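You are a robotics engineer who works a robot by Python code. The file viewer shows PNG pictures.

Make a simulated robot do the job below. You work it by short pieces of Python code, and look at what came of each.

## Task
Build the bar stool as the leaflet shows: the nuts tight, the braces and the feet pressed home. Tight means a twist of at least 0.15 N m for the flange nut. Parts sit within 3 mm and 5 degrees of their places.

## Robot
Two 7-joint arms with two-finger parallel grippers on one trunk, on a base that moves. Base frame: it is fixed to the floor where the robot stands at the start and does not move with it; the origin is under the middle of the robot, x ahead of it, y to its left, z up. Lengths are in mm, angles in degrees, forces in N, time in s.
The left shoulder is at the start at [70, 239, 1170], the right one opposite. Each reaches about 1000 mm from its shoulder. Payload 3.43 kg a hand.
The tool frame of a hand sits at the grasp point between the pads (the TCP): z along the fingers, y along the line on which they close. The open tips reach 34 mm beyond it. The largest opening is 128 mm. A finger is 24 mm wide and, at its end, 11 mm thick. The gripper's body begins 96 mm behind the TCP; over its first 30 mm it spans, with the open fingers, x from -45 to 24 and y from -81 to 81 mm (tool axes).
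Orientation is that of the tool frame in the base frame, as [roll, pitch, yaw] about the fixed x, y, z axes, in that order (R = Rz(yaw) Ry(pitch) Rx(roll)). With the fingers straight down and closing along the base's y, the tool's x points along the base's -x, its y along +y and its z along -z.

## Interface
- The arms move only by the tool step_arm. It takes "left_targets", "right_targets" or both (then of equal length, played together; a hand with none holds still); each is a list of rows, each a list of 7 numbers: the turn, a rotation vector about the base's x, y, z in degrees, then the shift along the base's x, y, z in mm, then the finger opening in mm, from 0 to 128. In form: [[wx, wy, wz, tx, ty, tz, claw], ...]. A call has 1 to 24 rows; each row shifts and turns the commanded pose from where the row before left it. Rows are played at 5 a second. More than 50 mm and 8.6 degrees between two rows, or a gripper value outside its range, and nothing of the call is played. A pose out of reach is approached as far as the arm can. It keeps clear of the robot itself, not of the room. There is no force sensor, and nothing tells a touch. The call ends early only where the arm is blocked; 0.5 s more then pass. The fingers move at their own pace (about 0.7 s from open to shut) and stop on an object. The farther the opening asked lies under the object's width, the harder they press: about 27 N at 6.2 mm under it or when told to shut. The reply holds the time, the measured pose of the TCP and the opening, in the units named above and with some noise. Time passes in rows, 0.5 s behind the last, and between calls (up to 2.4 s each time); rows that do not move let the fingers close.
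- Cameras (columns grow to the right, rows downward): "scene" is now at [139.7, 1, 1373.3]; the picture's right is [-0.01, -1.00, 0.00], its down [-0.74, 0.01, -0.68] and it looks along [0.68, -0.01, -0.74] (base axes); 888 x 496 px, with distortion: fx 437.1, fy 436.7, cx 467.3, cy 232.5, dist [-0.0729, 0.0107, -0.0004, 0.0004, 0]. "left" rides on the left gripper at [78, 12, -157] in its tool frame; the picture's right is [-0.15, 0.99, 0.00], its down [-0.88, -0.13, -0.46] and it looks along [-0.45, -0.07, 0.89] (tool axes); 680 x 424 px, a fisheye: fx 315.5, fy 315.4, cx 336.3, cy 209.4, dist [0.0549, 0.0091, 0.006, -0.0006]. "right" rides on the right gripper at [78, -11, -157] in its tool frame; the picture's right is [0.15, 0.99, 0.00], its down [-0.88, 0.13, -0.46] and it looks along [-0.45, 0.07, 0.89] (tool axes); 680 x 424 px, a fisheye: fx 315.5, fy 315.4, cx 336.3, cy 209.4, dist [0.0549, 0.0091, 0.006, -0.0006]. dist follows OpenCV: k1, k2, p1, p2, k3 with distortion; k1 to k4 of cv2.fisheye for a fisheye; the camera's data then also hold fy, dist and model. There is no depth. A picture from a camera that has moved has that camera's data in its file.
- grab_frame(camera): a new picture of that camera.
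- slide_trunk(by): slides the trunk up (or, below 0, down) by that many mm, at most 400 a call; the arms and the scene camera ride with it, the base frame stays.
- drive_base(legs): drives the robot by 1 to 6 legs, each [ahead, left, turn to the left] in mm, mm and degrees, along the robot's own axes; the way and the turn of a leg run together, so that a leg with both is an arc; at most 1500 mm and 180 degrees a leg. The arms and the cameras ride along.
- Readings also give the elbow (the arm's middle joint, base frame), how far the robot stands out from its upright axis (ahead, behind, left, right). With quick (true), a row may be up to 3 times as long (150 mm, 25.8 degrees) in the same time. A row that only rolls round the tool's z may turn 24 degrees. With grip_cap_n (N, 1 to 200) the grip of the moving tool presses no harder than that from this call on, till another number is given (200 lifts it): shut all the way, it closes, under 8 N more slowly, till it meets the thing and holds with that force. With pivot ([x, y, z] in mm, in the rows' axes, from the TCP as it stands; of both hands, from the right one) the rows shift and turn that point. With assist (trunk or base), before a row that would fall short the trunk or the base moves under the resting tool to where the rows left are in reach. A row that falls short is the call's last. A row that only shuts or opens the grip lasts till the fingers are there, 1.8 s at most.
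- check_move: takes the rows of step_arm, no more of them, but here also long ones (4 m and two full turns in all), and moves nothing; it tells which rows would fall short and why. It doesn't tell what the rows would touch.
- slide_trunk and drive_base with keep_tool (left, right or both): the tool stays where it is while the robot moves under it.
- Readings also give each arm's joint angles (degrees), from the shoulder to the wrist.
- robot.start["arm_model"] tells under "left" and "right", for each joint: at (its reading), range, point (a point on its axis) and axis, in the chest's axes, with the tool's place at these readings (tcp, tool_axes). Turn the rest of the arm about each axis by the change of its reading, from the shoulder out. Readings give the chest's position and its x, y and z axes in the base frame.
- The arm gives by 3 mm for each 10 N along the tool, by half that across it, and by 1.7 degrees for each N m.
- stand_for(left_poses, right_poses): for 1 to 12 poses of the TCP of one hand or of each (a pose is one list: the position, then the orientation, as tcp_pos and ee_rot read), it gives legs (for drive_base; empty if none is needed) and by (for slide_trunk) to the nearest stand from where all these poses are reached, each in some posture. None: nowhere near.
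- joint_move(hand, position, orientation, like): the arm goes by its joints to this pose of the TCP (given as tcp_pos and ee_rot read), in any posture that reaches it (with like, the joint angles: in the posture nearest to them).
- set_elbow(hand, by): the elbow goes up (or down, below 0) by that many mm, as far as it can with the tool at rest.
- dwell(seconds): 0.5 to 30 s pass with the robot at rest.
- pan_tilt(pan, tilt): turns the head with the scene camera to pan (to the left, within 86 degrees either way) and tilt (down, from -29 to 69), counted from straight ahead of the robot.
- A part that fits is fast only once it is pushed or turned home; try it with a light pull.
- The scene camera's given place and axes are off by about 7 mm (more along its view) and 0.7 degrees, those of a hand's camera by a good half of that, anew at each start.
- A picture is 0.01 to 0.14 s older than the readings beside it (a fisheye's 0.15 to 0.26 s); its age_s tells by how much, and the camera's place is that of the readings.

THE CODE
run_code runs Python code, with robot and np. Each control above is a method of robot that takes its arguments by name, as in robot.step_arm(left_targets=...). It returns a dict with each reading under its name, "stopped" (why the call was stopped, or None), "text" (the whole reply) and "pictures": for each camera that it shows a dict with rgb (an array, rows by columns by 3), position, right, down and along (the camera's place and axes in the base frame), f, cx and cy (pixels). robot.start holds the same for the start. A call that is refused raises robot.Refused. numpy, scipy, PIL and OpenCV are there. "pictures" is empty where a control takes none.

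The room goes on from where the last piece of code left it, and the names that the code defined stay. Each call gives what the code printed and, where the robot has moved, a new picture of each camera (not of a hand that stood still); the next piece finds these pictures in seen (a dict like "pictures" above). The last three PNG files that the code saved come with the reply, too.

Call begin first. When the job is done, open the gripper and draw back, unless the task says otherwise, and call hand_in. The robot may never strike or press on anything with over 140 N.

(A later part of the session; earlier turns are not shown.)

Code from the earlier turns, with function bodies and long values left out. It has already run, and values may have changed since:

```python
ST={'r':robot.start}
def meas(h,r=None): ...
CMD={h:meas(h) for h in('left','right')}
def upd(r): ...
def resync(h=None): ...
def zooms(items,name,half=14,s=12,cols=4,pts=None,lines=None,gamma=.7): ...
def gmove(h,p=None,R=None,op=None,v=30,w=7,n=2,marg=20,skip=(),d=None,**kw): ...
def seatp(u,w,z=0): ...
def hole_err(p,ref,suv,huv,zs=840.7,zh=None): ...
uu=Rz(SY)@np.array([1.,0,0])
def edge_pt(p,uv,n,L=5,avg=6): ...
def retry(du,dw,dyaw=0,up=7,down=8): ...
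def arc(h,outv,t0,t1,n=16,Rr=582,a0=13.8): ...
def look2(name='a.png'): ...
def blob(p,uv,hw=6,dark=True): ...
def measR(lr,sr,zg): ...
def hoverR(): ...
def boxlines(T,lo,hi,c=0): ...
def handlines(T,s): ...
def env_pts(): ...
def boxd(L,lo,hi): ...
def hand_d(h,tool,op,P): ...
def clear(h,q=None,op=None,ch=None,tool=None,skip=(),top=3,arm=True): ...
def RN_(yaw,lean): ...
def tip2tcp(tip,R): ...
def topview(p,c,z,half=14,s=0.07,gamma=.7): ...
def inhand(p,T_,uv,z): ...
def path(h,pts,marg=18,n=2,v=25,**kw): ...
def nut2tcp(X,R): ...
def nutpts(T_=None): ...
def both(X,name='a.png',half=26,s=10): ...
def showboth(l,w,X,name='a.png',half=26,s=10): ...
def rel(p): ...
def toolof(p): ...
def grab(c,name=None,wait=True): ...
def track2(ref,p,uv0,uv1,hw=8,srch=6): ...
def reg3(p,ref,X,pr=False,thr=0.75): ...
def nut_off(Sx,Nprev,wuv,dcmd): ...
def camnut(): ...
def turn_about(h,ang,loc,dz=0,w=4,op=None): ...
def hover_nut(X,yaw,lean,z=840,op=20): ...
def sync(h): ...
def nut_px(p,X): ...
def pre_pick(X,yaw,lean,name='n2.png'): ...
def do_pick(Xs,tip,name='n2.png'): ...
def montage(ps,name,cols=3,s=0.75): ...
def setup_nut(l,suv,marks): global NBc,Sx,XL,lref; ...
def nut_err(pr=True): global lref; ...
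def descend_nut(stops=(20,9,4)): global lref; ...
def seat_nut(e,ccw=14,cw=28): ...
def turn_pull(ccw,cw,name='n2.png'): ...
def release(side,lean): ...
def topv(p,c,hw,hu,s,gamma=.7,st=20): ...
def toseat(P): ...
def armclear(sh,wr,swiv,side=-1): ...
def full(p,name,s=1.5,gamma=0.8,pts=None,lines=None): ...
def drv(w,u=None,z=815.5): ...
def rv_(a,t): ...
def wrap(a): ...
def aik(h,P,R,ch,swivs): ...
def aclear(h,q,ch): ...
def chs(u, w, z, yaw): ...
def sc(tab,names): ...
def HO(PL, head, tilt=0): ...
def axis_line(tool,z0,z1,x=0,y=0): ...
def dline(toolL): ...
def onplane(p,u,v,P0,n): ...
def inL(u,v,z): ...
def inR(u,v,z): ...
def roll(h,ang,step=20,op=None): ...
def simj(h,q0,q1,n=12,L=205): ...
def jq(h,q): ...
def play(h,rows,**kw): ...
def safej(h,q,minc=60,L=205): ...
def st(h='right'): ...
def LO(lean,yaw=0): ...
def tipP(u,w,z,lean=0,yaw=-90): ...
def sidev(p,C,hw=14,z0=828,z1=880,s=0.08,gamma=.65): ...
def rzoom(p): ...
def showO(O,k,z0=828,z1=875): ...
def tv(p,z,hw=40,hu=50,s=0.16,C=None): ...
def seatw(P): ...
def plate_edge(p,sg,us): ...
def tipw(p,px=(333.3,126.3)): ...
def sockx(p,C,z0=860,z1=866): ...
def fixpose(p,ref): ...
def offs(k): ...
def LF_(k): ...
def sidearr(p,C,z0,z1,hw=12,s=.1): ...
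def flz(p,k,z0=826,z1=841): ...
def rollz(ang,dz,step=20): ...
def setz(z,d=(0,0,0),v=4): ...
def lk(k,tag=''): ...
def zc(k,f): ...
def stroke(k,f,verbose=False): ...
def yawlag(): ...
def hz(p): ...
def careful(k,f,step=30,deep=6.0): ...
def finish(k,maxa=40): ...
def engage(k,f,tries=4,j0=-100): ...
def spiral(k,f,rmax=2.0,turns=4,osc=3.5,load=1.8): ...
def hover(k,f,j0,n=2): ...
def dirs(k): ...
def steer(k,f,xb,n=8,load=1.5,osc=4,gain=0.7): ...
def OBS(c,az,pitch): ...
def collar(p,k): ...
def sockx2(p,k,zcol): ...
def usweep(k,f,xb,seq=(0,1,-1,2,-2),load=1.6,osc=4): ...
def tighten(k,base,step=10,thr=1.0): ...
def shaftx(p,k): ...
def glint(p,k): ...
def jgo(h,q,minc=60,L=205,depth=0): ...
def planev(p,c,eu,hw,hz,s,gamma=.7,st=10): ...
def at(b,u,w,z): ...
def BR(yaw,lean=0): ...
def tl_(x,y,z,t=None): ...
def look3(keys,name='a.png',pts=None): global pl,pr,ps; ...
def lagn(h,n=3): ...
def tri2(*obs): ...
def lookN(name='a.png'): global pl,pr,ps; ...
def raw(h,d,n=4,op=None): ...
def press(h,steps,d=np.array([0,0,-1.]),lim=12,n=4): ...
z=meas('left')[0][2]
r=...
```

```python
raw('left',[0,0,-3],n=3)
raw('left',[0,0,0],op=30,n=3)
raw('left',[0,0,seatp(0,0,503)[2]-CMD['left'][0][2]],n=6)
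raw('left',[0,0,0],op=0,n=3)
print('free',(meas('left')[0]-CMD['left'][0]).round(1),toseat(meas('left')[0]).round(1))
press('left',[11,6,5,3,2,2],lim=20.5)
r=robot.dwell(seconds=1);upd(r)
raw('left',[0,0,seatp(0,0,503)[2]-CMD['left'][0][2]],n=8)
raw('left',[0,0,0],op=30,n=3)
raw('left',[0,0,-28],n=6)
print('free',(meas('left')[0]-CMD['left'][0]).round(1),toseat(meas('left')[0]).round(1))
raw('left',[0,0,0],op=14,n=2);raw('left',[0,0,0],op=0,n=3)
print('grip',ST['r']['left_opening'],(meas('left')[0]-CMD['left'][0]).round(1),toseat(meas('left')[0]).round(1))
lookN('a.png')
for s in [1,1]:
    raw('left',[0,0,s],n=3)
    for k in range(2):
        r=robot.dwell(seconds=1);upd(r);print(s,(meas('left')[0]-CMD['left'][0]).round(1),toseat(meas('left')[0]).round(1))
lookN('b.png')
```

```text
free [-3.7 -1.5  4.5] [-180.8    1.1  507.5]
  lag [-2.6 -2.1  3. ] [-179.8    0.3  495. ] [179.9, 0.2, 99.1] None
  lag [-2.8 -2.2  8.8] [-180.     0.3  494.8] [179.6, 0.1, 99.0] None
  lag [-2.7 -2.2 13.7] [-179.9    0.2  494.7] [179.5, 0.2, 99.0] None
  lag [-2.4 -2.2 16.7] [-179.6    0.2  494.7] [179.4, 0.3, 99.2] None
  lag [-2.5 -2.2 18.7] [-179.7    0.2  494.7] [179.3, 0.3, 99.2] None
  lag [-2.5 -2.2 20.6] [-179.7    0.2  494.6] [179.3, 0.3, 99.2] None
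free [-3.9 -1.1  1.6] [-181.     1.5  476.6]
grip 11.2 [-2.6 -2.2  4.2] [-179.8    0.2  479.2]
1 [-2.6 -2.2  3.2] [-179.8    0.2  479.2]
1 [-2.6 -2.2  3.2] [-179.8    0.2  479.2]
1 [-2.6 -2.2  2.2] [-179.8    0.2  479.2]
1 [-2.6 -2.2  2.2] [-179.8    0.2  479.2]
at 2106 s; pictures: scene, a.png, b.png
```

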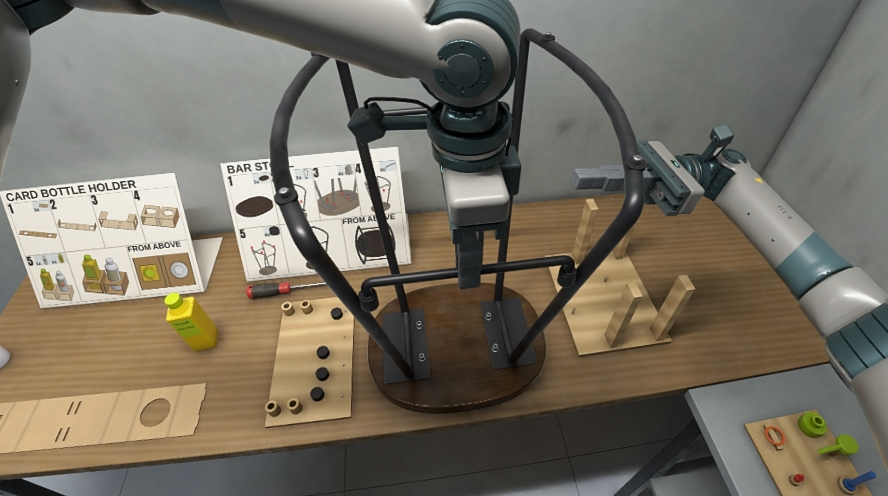

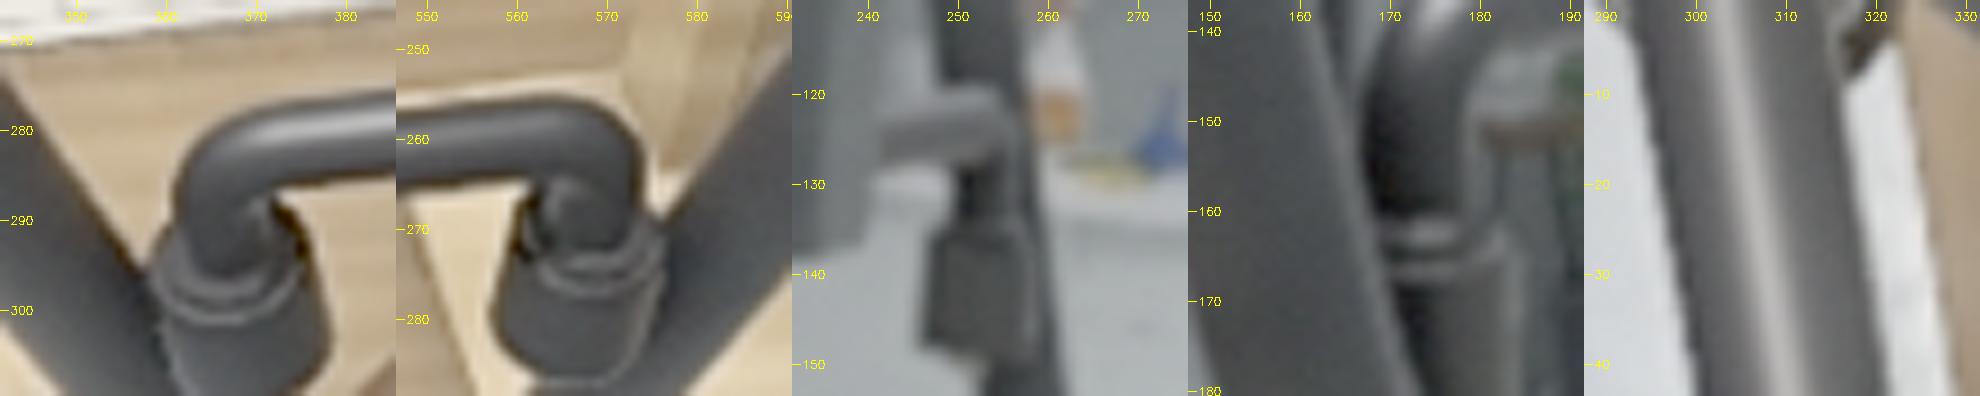

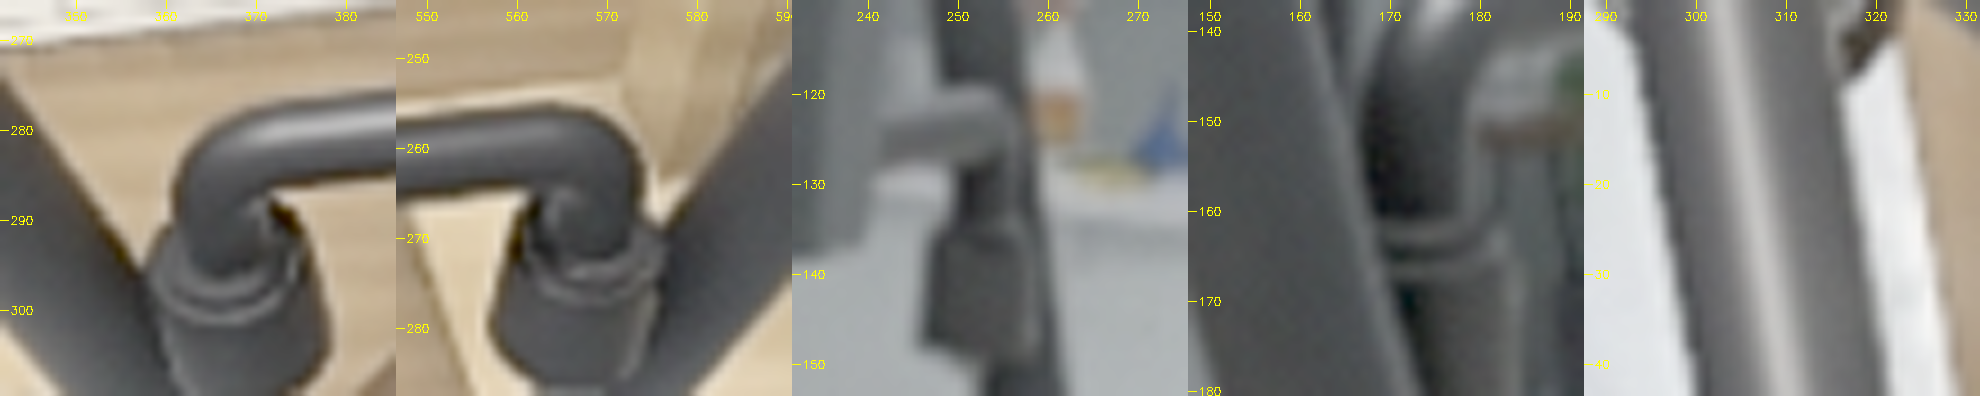

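```python
raw('left',[0,0,-2],n=3)
raw('left',[0,0,0],op=30,n=3)
raw('left',[0,0,seatp(0,0,506)[2]-CMD['left'][0][2]],n=6)
raw('left',[0,0,0],op=0,n=3)
Rb2=CMD['left'][1]
for w_ in [95,-90]:
    r=gmove('left',seatp(-177.5,w_,506),Rb2,marg=12)
    if r is None: break
    print(w_,'free',(meas('left')[0]-CMD['left'][0]).round(1),toseat(meas('left')[0]).round(1),clear('left'))
    if w_>0: PIN_LN=[grab('left')]
    press('left',[13,6,4,3,2,2],lim=17.5)
    if w_>0: PIN_LN.append(grab('left'))
    lookN('a.png' if w_>0 else 'b.png')
    raw('left',[0,0,seatp(0,0,506)[2]-CMD['left'][0][2]],n=8)
st('left')
```

```text
95 free [-1.6 -0.5  2.9] [-179.2   94.7  508.9] [(30, ('finger', 'frame1')), (43, ('body', 'frame1')), (81, ('cam', 'frame1'))]
  lag [-4.1 -0.4  3.5] [-181.6   95.2  496.5] [179.7, -0.1, 98.7] None
  lag [-2.7 -1.8  8.7] [-180.5   93.6  495.7] [179.6, 0.0, 98.7] None
  lag [-2.8 -1.8 12.5] [-180.6   93.6  495.5] [179.5, 0.0, 98.7] None
  lag [-2.8 -1.8 15.5] [-180.6   93.6  495.5] [179.5, 0.0, 98.7] None
  lag [-2.9 -1.8 17.4] [-180.7   93.6  495.4] [179.4, 0.0, 98.7] None
  lag [-2.9 -1.8 19.4] [-180.7   93.6  495.4] [179.4, 0.0, 98.7] None
-90 free [-1.6 -0.6  4.7] [-179.2  -90.3  510.7] [(34, ('finger', 'frame2')), (40, ('body', 'frame2')), (88, ('flange', 'frame2'))]
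  lag [-1.6 -1.8  3.2] [-179.4  -91.5  496.2] [179.8, 0.1, 98.6] None
  lag [-2.3 -3.7  7.3] [-180.3  -93.3  494.3] [179.6, 0.0, 98.7] None
  lag [-2.5 -3.7 11.2] [-180.5  -93.3  494.2] [179.3, 0.1, 98.7] None
  lag [-2.6 -3.7 14.1] [-180.6  -93.2  494.1] [179.1, 0.1, 98.6] None
  lag [-2.6 -3.7 16.1] [-180.6  -93.2  494.1] [179.1, 0.2, 98.6] None
  lag [-2.6 -3.7 18. ] [-180.6  -93.2  494. ] [179.0, 0.2, 98.6] None
J [ 116    4 -100  104  113  -77   14] elb [ 489  239 1641] tcp [499.7, -95.8, 1340.9] [179.8, 0.0, 98.6] ch 1460.6
at 2138 s; pictures: scene, left, a.png, b.png
```

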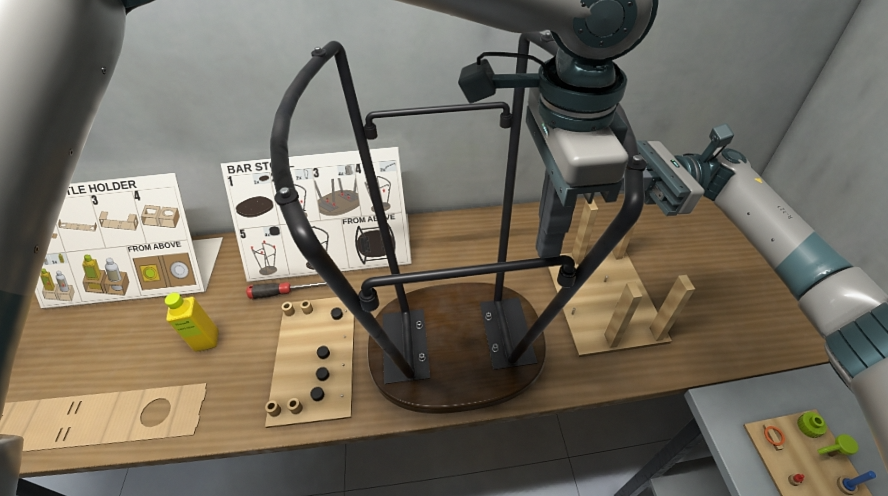

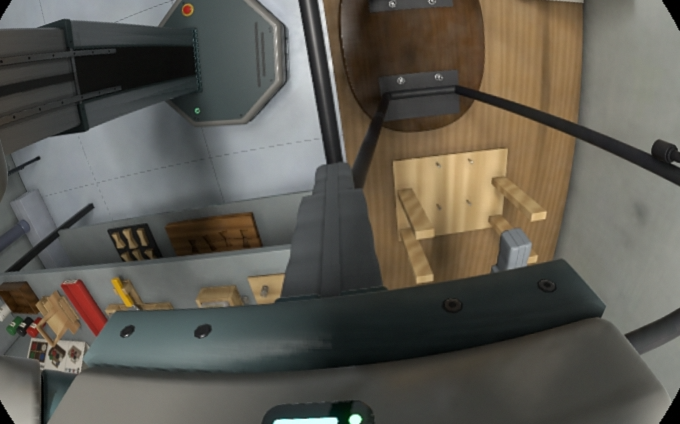

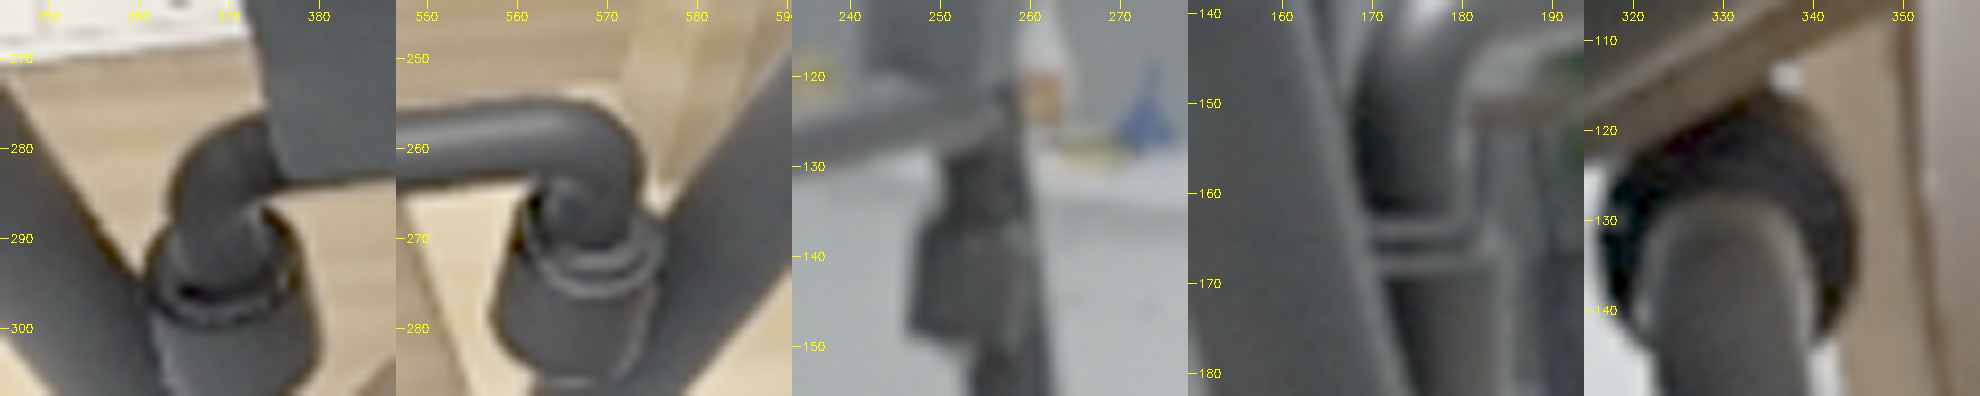

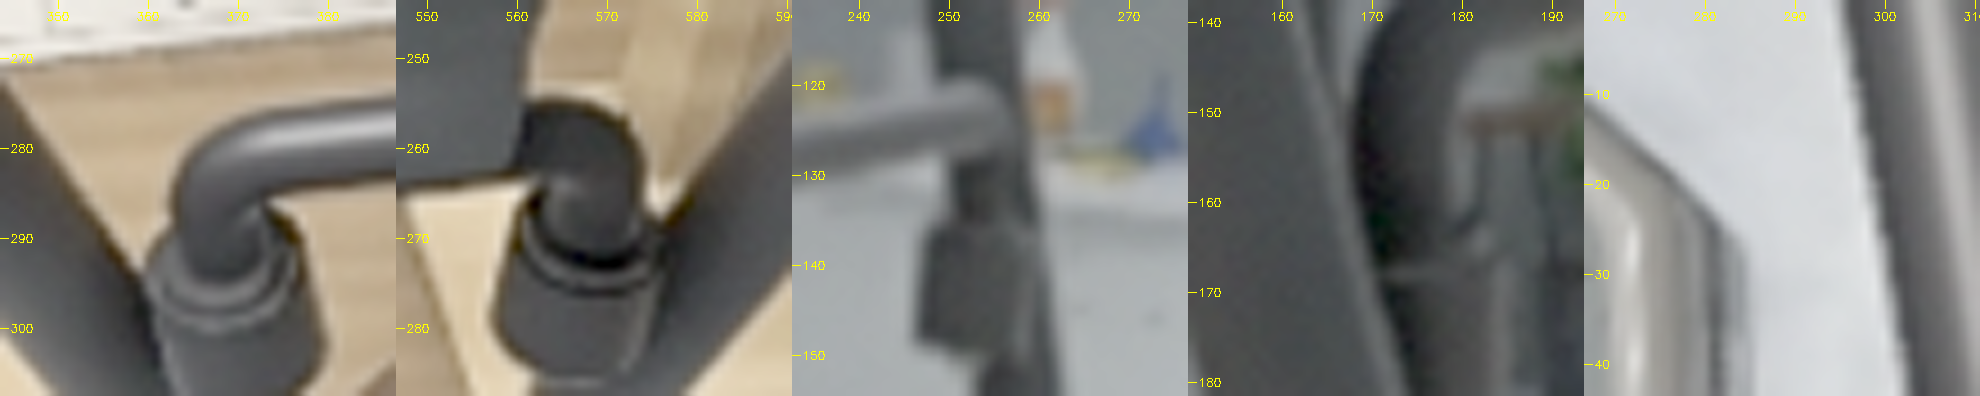

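```python
r=gmove('left',seatp(-177,2,506),Rb2,marg=12)
raw('left',[0,0,0],op=30,n=3)
raw('left',[0,0,-31],n=6)
print('free',(meas('left')[0]-CMD['left'][0]).round(1),toseat(meas('left')[0]).round(1))
raw('left',[0,0,0],op=14,n=2);raw('left',[0,0,0],op=0,n=3)
print('grip',ST['r']['left_opening'],(meas('left')[0]-CMD['left'][0]).round(1),toseat(meas('left')[0]).round(1))
lookN('a.png')
z0=meas('left')[0][2];tot=0
for s in [2,1,0.6]:
    raw('left',[0,0,s],n=3);tot+=s
    for k in range(2):
        r=robot.dwell(seconds=1);upd(r);print(tot,(meas('left')[0]-CMD['left'][0]).round(1),toseat(meas('left')[0]).round(1))
    if abs(meas('left')[0][2]-z0)>0.5: break
lookN('b.png')
```

```text
free [-2.6 -2.2  4.5] [-179.9    0.2  479.5]
grip 11.3 [-0.9 -2.   3. ] [-178.2    0.2  478. ]
2 [-0.9 -2.   1. ] [-178.2    0.2  478. ]
2 [-0.9 -2.   1. ] [-178.2    0.2  478. ]
3 [-2.8 -1.   1.9] [-180.     1.5  479.9]
3 [-2.9 -1.   2. ] [-180.1    1.5  480. ]
at 2153 s; pictures: scene, left, a.png, b.png
```

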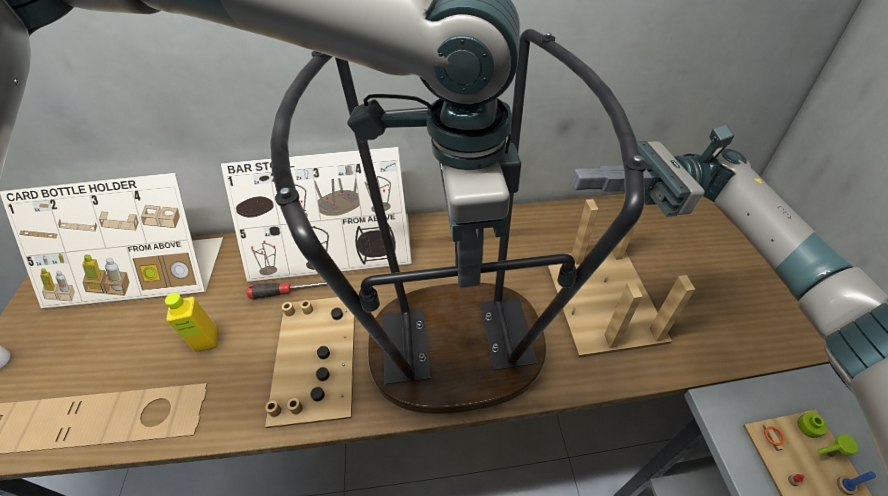

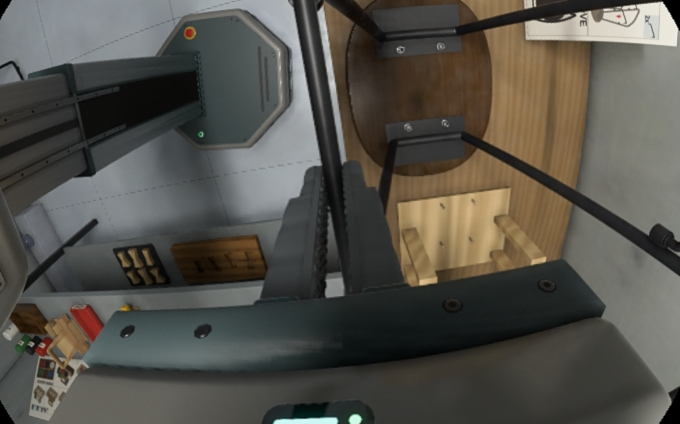

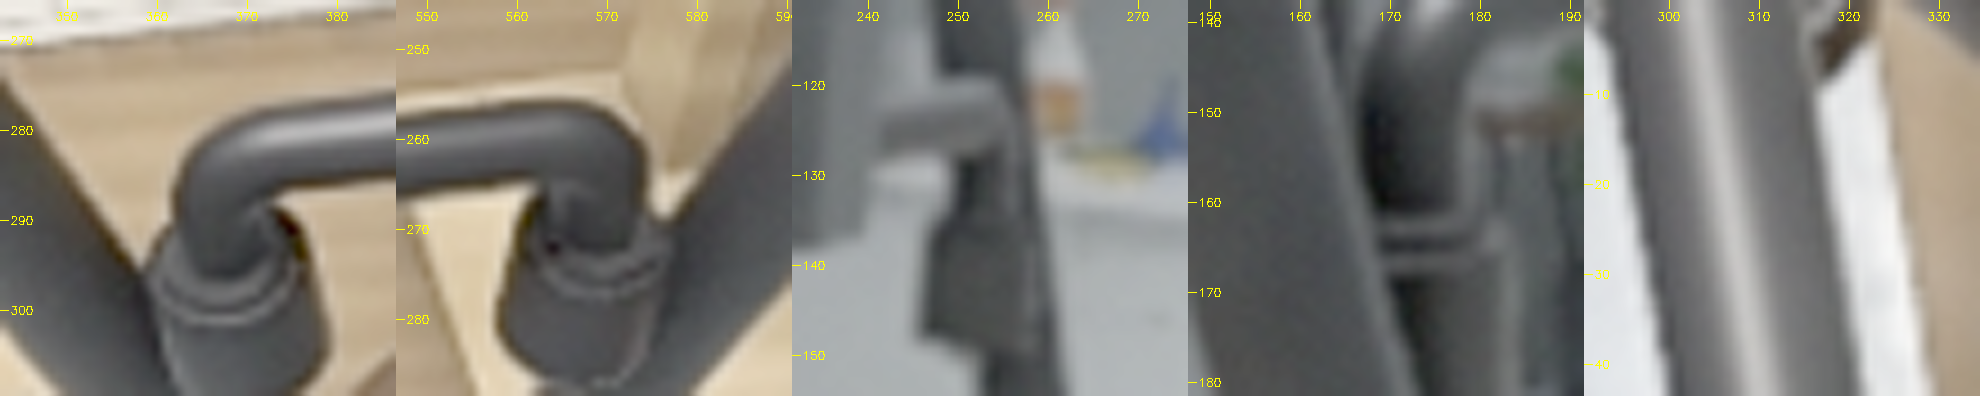

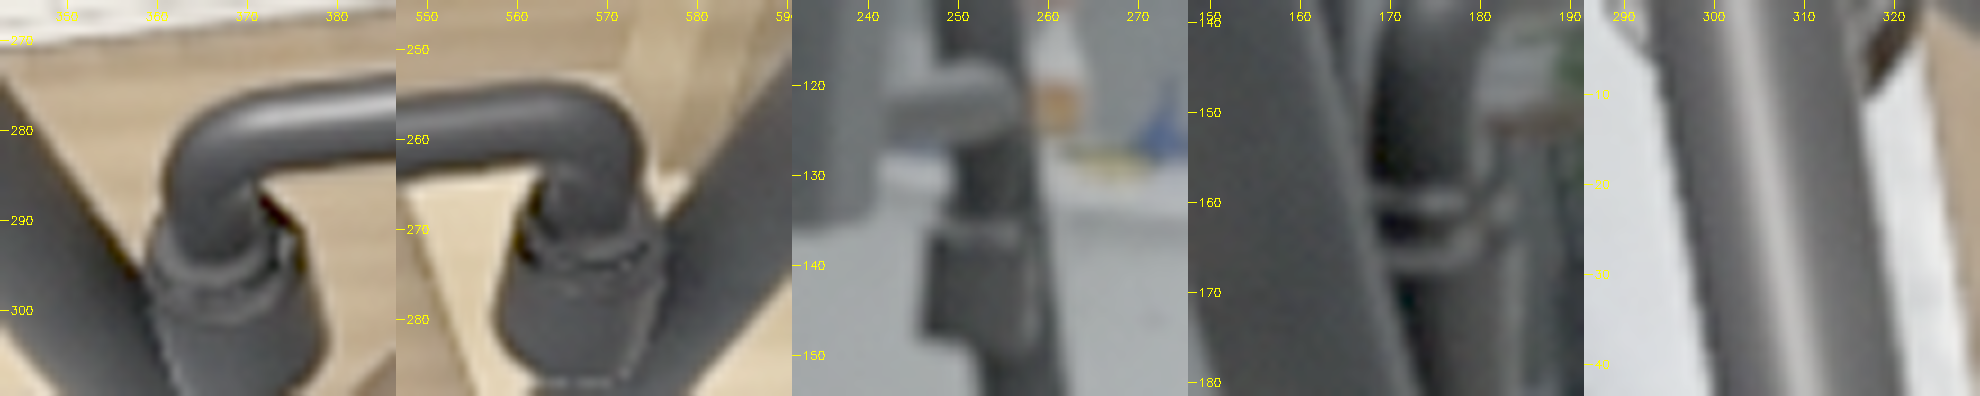

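```python
raw('left',[0,0,-4],n=3)
raw('left',[0,0,0],op=30,n=3)
raw('left',[0,0,seatp(0,0,535)[2]-CMD['left'][0][2]],n=6)
raw('left',[0,0,-28],n=6)
raw('left',[0,0,0],op=14,n=2);raw('left',[0,0,0],op=0,n=3)
print('free',(meas('left')[0]-CMD['left'][0]).round(1),toseat(meas('left')[0]).round(1))
A=[grab('right')]
for s in [1,1,1]:
    raw('left',[0,0,s],n=3)
    r=robot.dwell(seconds=1);upd(r);print(s,(meas('left')[0]-CMD['left'][0]).round(1),toseat(meas('left')[0]).round(1))
    A.append(grab('right'))
zooms([(a,meas('left')[0]-[0,0,34]) for a in A],'a.png',half=20,s=11,cols=4,gamma=.5)
```

```text
free [-2.  -2.6  2.2] [-179.4   -0.2  509.2]
1 [-3.5 -1.   2.9] [-180.6    1.6  510.9]
1 [-3.  -1.4  4.1] [-180.2    1.1  513.1]
1 [-2.7 -2.4  2.7] [-180.1    0.1  512.7]
at 2167 s; pictures: scene, left, a.png
```

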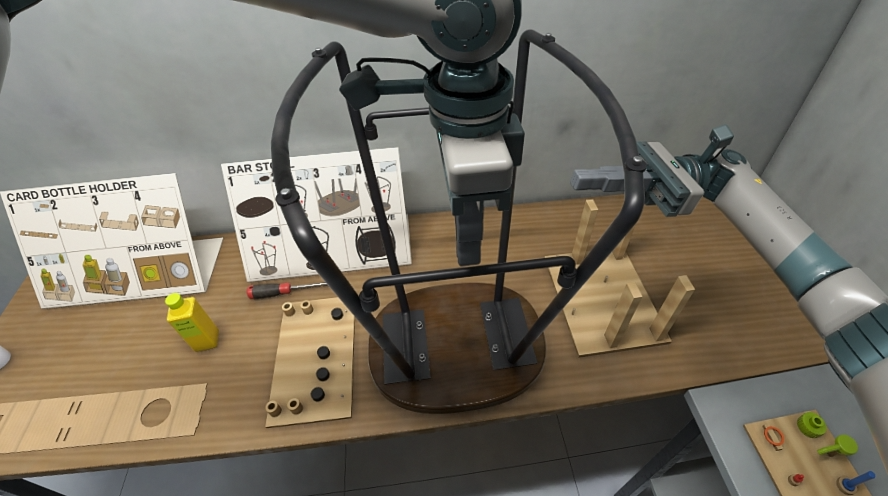

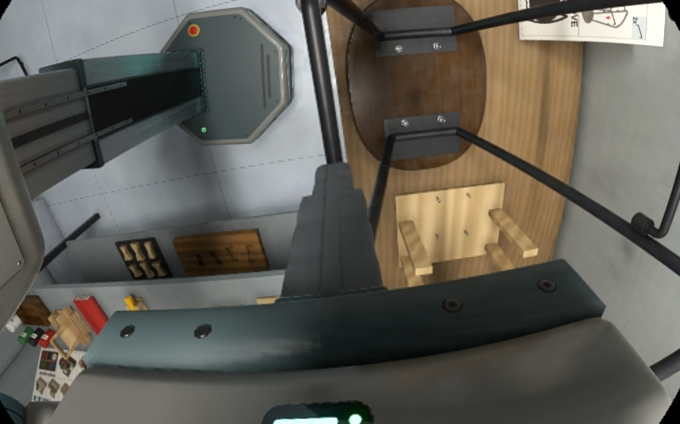

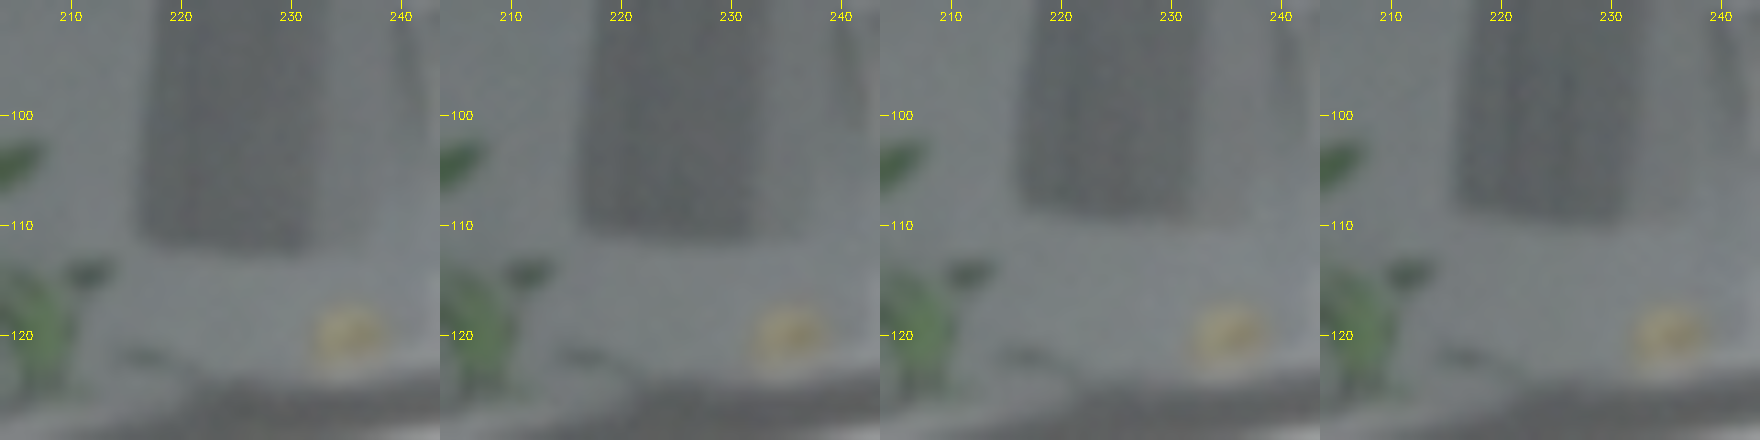

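```python
press('left',[18,6,5,3,2,2],lim=20)
r=robot.dwell(seconds=1);upd(r)
lookN('a.png')
raw('left',[0,0,seatp(0,0,520)[2]-CMD['left'][0][2]],n=10)
lookN('b.png')
print('free',(meas('left')[0]-CMD['left'][0]).round(1),toseat(meas('left')[0]).round(1))
```

```text
lag [-2.  -1.6  3.6] [-179.3    0.7  495.6] [179.9, 0.2, 99.1] None
  lag [-2.3 -1.5  9.4] [-179.5    0.9  495.4] [179.8, 0.1, 99.1] None
  lag [-2.4 -1.5 14.3] [-179.6    0.9  495.3] [179.7, 0.2, 99.1] None
  lag [-2.4 -1.5 17.3] [-179.6    0.9  495.3] [179.6, 0.2, 99.1] None
  lag [-2.5 -1.6 19.2] [-179.7    0.8  495.2] [179.5, 0.3, 99.0] None
  lag [-3.4 -1.6 22.5] [-180.6    0.9  496.5] [179.4, 0.3, 99.0] None
free [-3.3 -2.   2.6] [-180.6    0.5  522.6]
at 2180 s; pictures: scene, left, a.png, b.png
```

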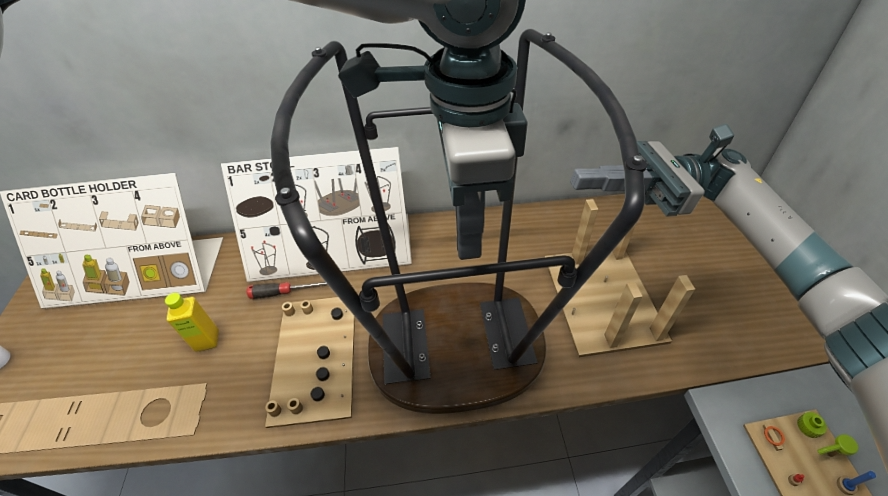

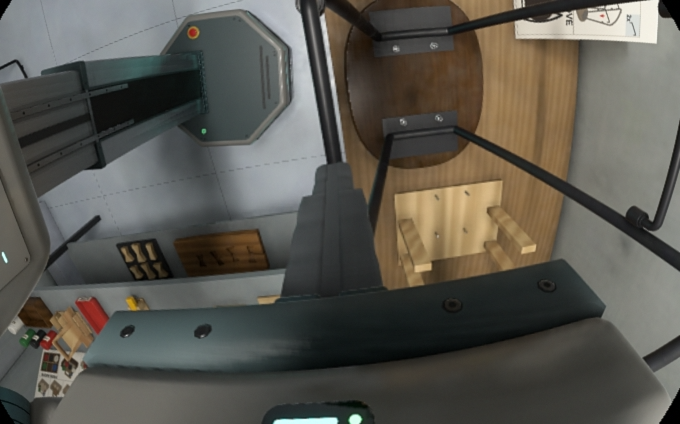

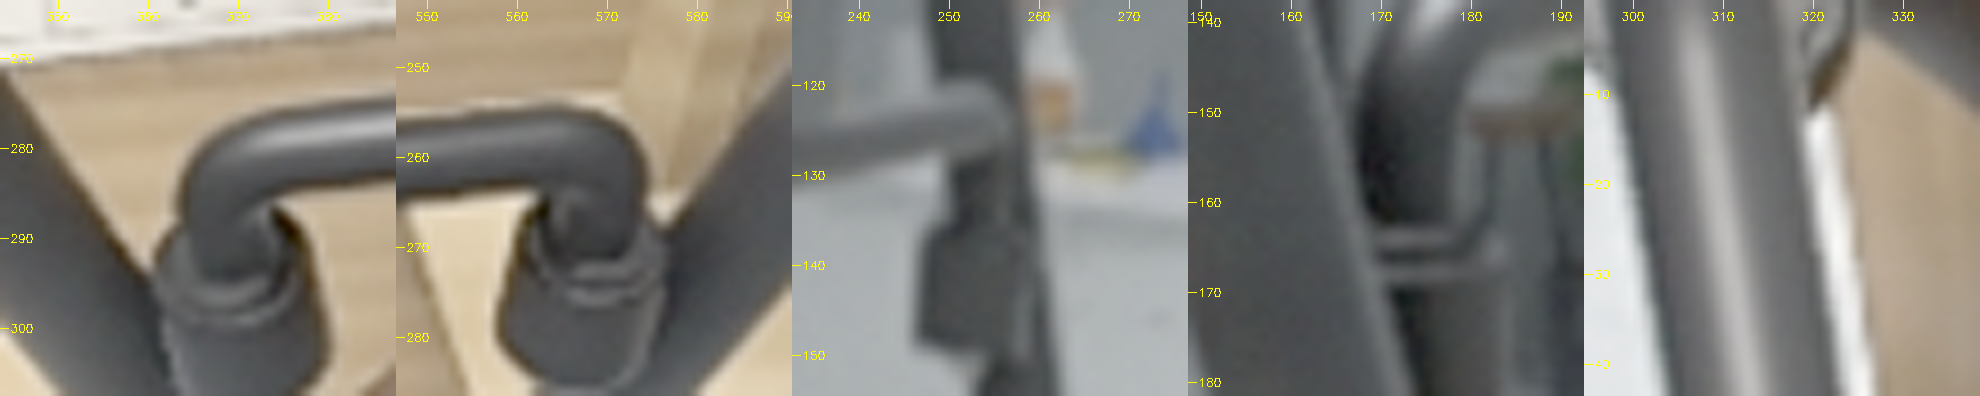

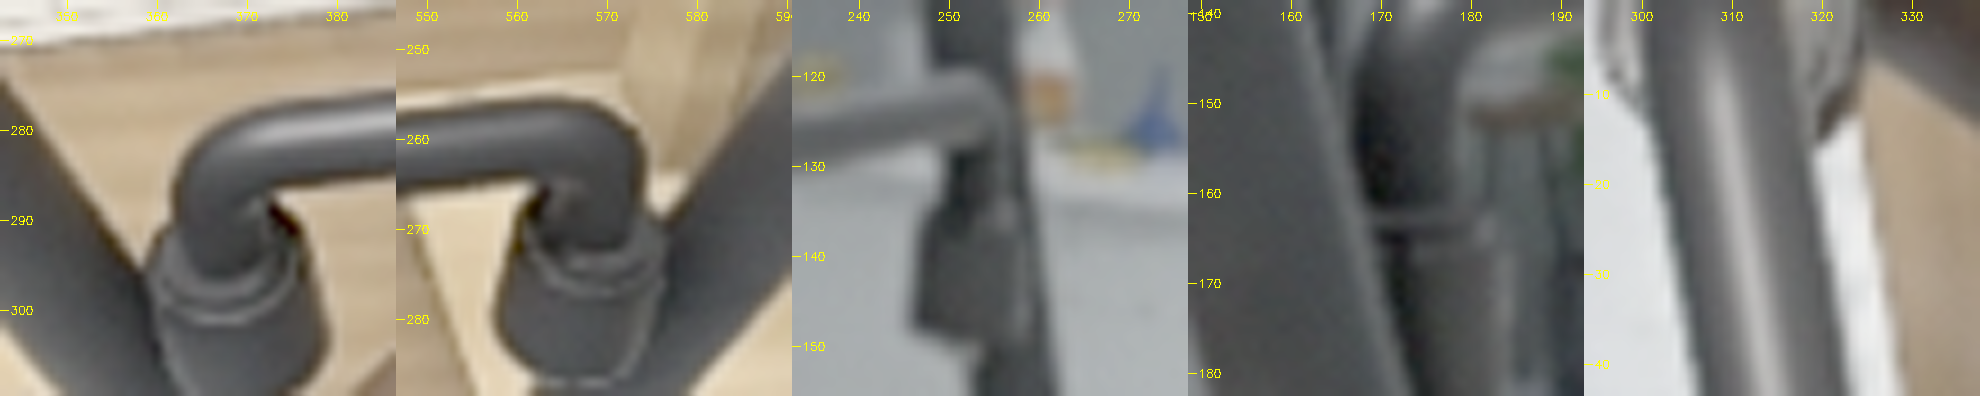

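```python
def pulltest(h,steps=(1,0.6)):
    p0=meas(h)[0];ok=True;tot=0
    for s in steps:
        raw(h,[0,0,s],n=3);tot+=s
        r=robot.dwell(seconds=1.5);upd(r);dd=meas(h)[0]-p0;print('  pull',tot,dd.round(1))
        if np.abs(dd).max()>0.35: ok=False
    raw(h,[0,0,-tot-0.5],n=3)
    return ok
raw('left',uu*0.5,op=30,n=3)
raw('left',[0,0,-45],n=6)
raw('left',[0,0,0],op=14,n=2);raw('left',[0,0,0],op=0,n=3)
print('grip',ST['r']['left_opening'],(meas('left')[0]-CMD['left'][0]).round(1),toseat(meas('left')[0]).round(1))
print('holds',pulltest('left'))
lookN('a.png')
raw('left',[0,0,0],op=30,n=3)
raw('left',[0,0,45],n=6)
lookN('b.png')
```

```text
grip 11.1 [-2.7 -2.2  3.5] [-179.5    0.2  478.5]
  pull 1 [0.1 0.  0. ]
  pull 1.6 [0.1 0.  0. ]
holds True
at 2195 s; pictures: scene, left, a.png, b.png
```

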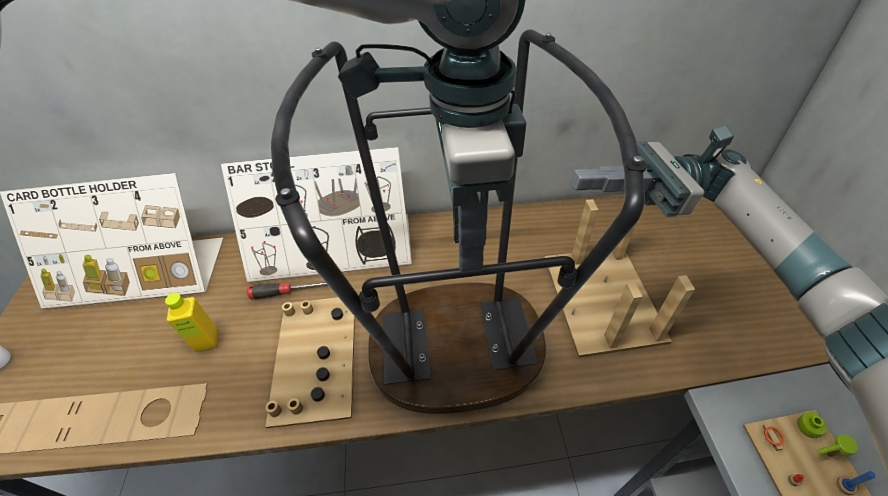

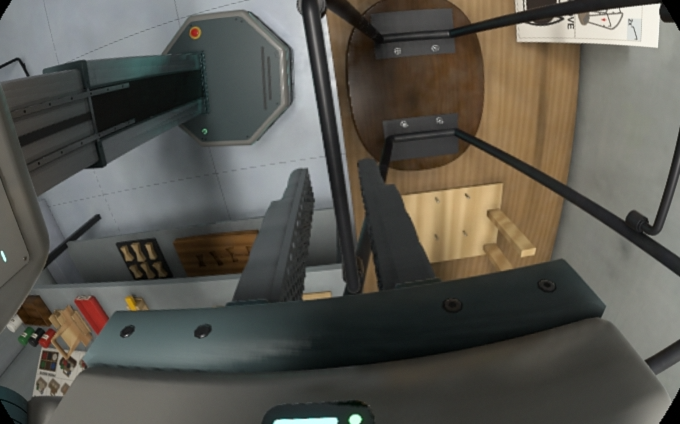

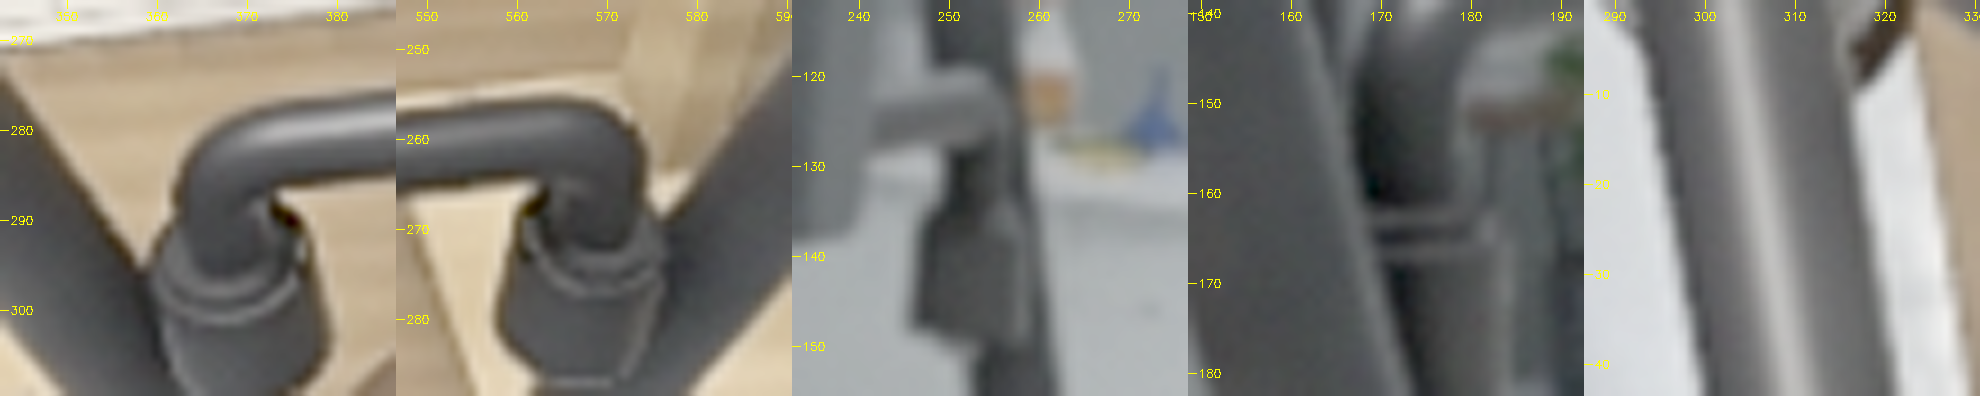

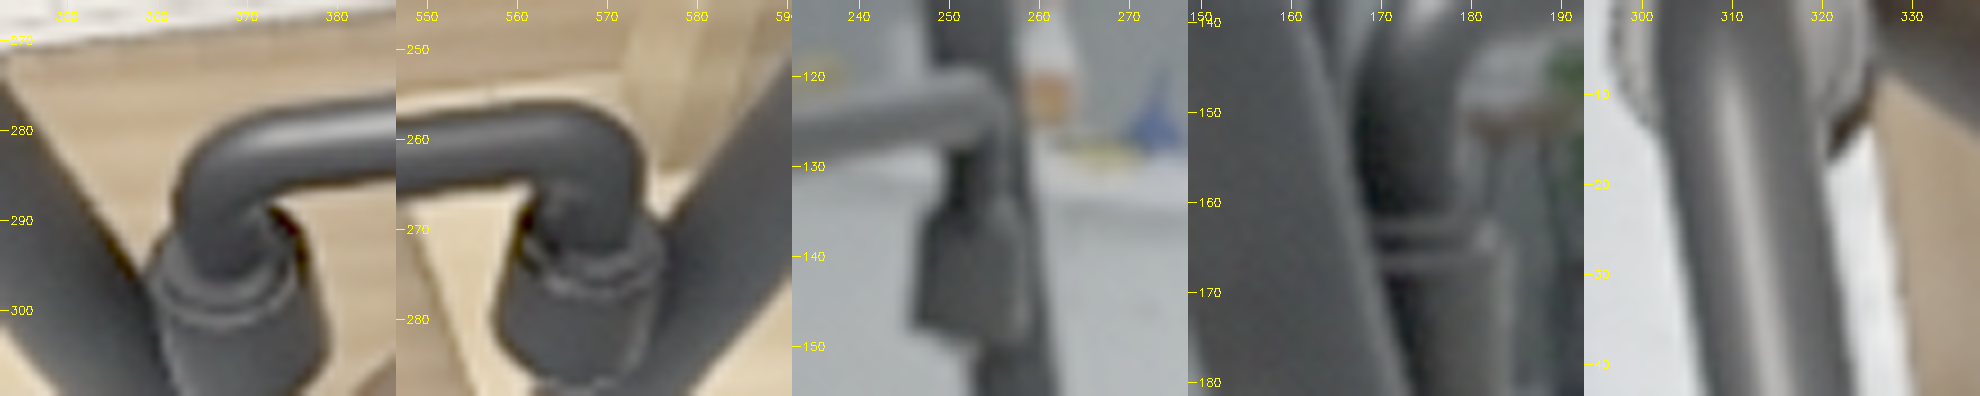

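```python
raw('left',[0,0,0],op=0,n=2)
ok=path('left',[(seatp(-140,10,570),BR(-90)),(seatp(-60,25,600),BR(-90))])
P,R=OBS((-109,-353,505),62,-8)
r=gmove('right',P,R,marg=25);st('right');print(clear('right'))
if ok and r is not None:
    r=robot.drive_base(legs=[[120,0,0]]);upd(r);print(r['stopped']);resync()
    st('left');st('right');print(ST['r']['chest position'],toseat(meas('left')[0]),toseat(meas('right')[0]),clear('left'),clear('right'))
    ok=path('left',[(seatp(150,5,540),BR(-90)),(seatp(180,3,510),BR(-90))])
    print('free',(meas('left')[0]-CMD['left'][0]).round(1),toseat(meas('left')[0]).round(1))
    look3(['LF','RF'])
```

```text
[-140.   10.  571.] elb [-151.  348.  831.] [(130, ('finger', 'frame1')), (148, ('body', 'frame1'))]
[-63.  21. 604.] elb [-148.  351.  828.] [(153, ('finger', 'frame1')), (180, ('body', 'frame1'))]
J [ 30  50 -36 102 -29  38 -89] elb [ 265 -558 1225] tcp [650.6, -183.0, 1280.8] [-0.1, -81.9, -109.6] ch 1462.1
[(92, ('finger', 'frame2')), (102, ('body', 'frame2')), (133, ('cam', 'frame2'))]
None
J [119  19 -99  94 117 -90  -8] elb [ 584  350 1658] tcp [721.1, 34.0, 1432.7] [179.9, -0.1, 98.7] ch 1462.1
J [ 30  50 -36 102 -29  38 -89] elb [ 389 -556 1225] tcp [772.5, -181.1, 1280.9] [-0.9, -81.8, -108.7] ch 1462.1
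[158.1, -2.2, 1462.1] [ 56.8968338    6.11326693 602.4       ] [  76.70744053 -214.15363903  450.6       ] [(132, ('upper', 'frame1')), (169, ('finger', 'frame1')), (181, ('finger', 'frame2'))] [(81, ('finger', 'frame2')), (114, ('body', 'frame2')), (132, ('cam', 'frame2'))]
[145.   6. 542.] elb [ -4. 312. 780.] [(114, ('upper', 'frame1')), (118, ('finger', 'frame1'))]
[178.   5. 513.] elb [  0. 302. 754.] [(97, ('cam', 'frame1')), (101, ('upper', 'frame1'))]
free [-1.9  1.4  3.4] [178.4   4.7 513.4]
at 2211 s; pictures: scene, right, left, a.png
```

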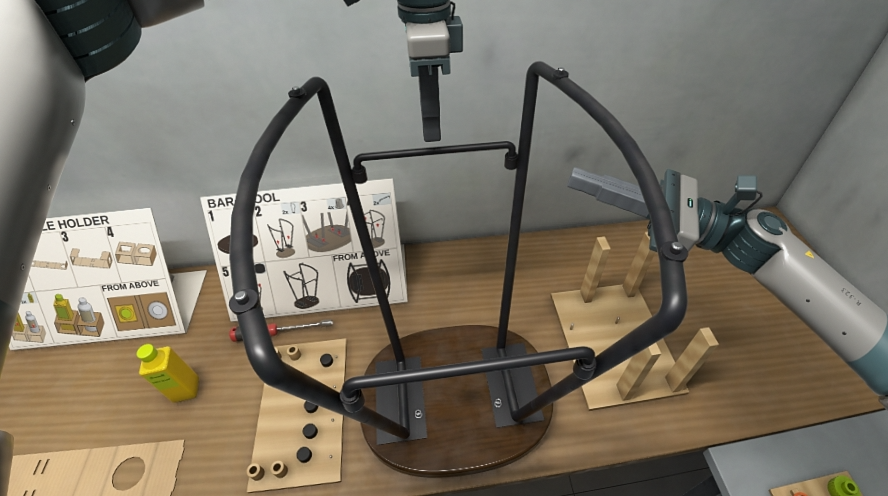

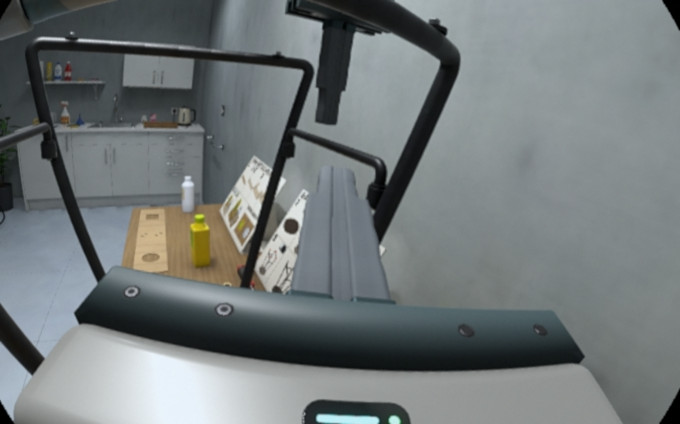

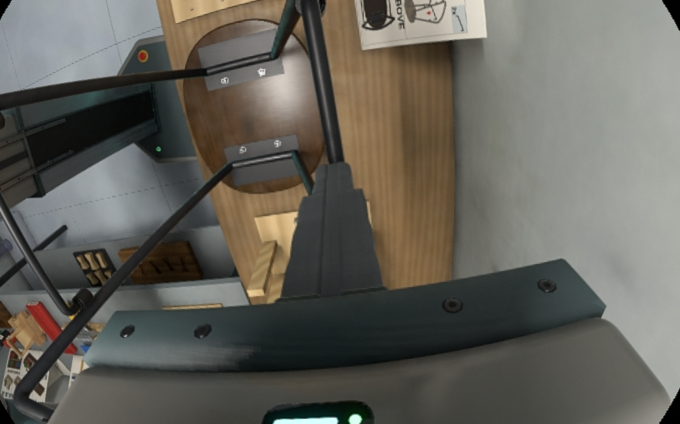

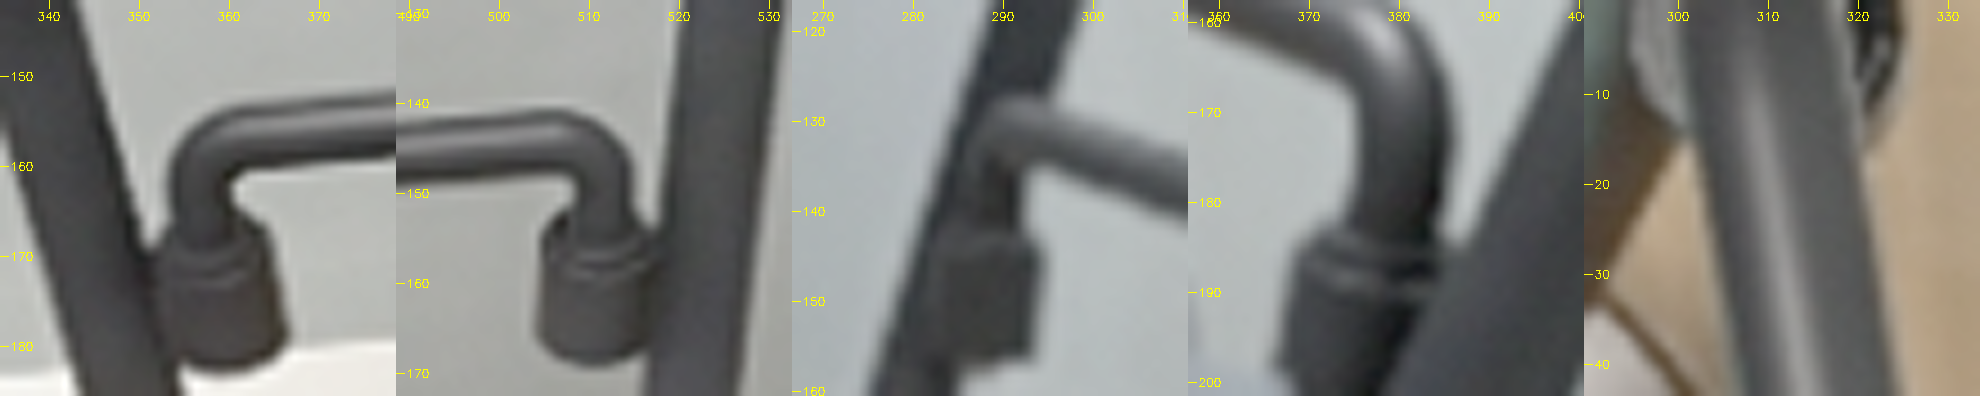

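```python
press('left',[17,6,5,3,2,2],lim=19)
r=robot.dwell(seconds=1);upd(r)
raw('left',[0,0,seatp(0,0,505)[2]-CMD['left'][0][2]],n=10)
raw('left',uu*0.3,op=30,n=3)
raw('left',[0,0,-30],n=6)
print('free',(meas('left')[0]-CMD['left'][0]).round(1),toseat(meas('left')[0]).round(1))
raw('left',[0,0,0],op=14,n=2);raw('left',[0,0,0],op=0,n=3)
print('grip',ST['r']['left_opening'],(meas('left')[0]-CMD['left'][0]).round(1),toseat(meas('left')[0]).round(1))
print('holds',pulltest('left'))
raw('left',[0,0,0],op=30,n=3)
raw('left',[0,0,45],n=6)
look3(['LF','RF'])
```

```text
lag [-1.2  0.5  3.2] [178.9   3.7 496.2] [-180.0, -0.1, 98.2] None
  lag [-1.3  0.7  9. ] [178.9   3.9 496. ] [179.7, 0.0, 98.2] None
  lag [-1.3  0.6 13.9] [178.8   3.8 495.9] [179.5, -0.1, 98.2] None
  lag [-1.4  0.7 16.8] [178.8   3.9 495.8] [179.4, 0.1, 98.1] None
  lag [-1.4  0.7 18.8] [178.8   3.9 495.8] [179.4, 0.0, 98.1] None
  lag [-1.5  0.7 20.8] [178.7   3.9 495.8] [179.3, 0.1, 98.1] None
free [-1.9  1.1  2.9] [178.6   4.3 477.9]
grip 11.3 [-1.6  1.4  2.8] [179.    4.6 477.8]
  pull 1 [0. 0. 0.]
  pull 1.6 [0. 0. 0.]
holds True
at 2234 s; pictures: scene, left, a.png
```

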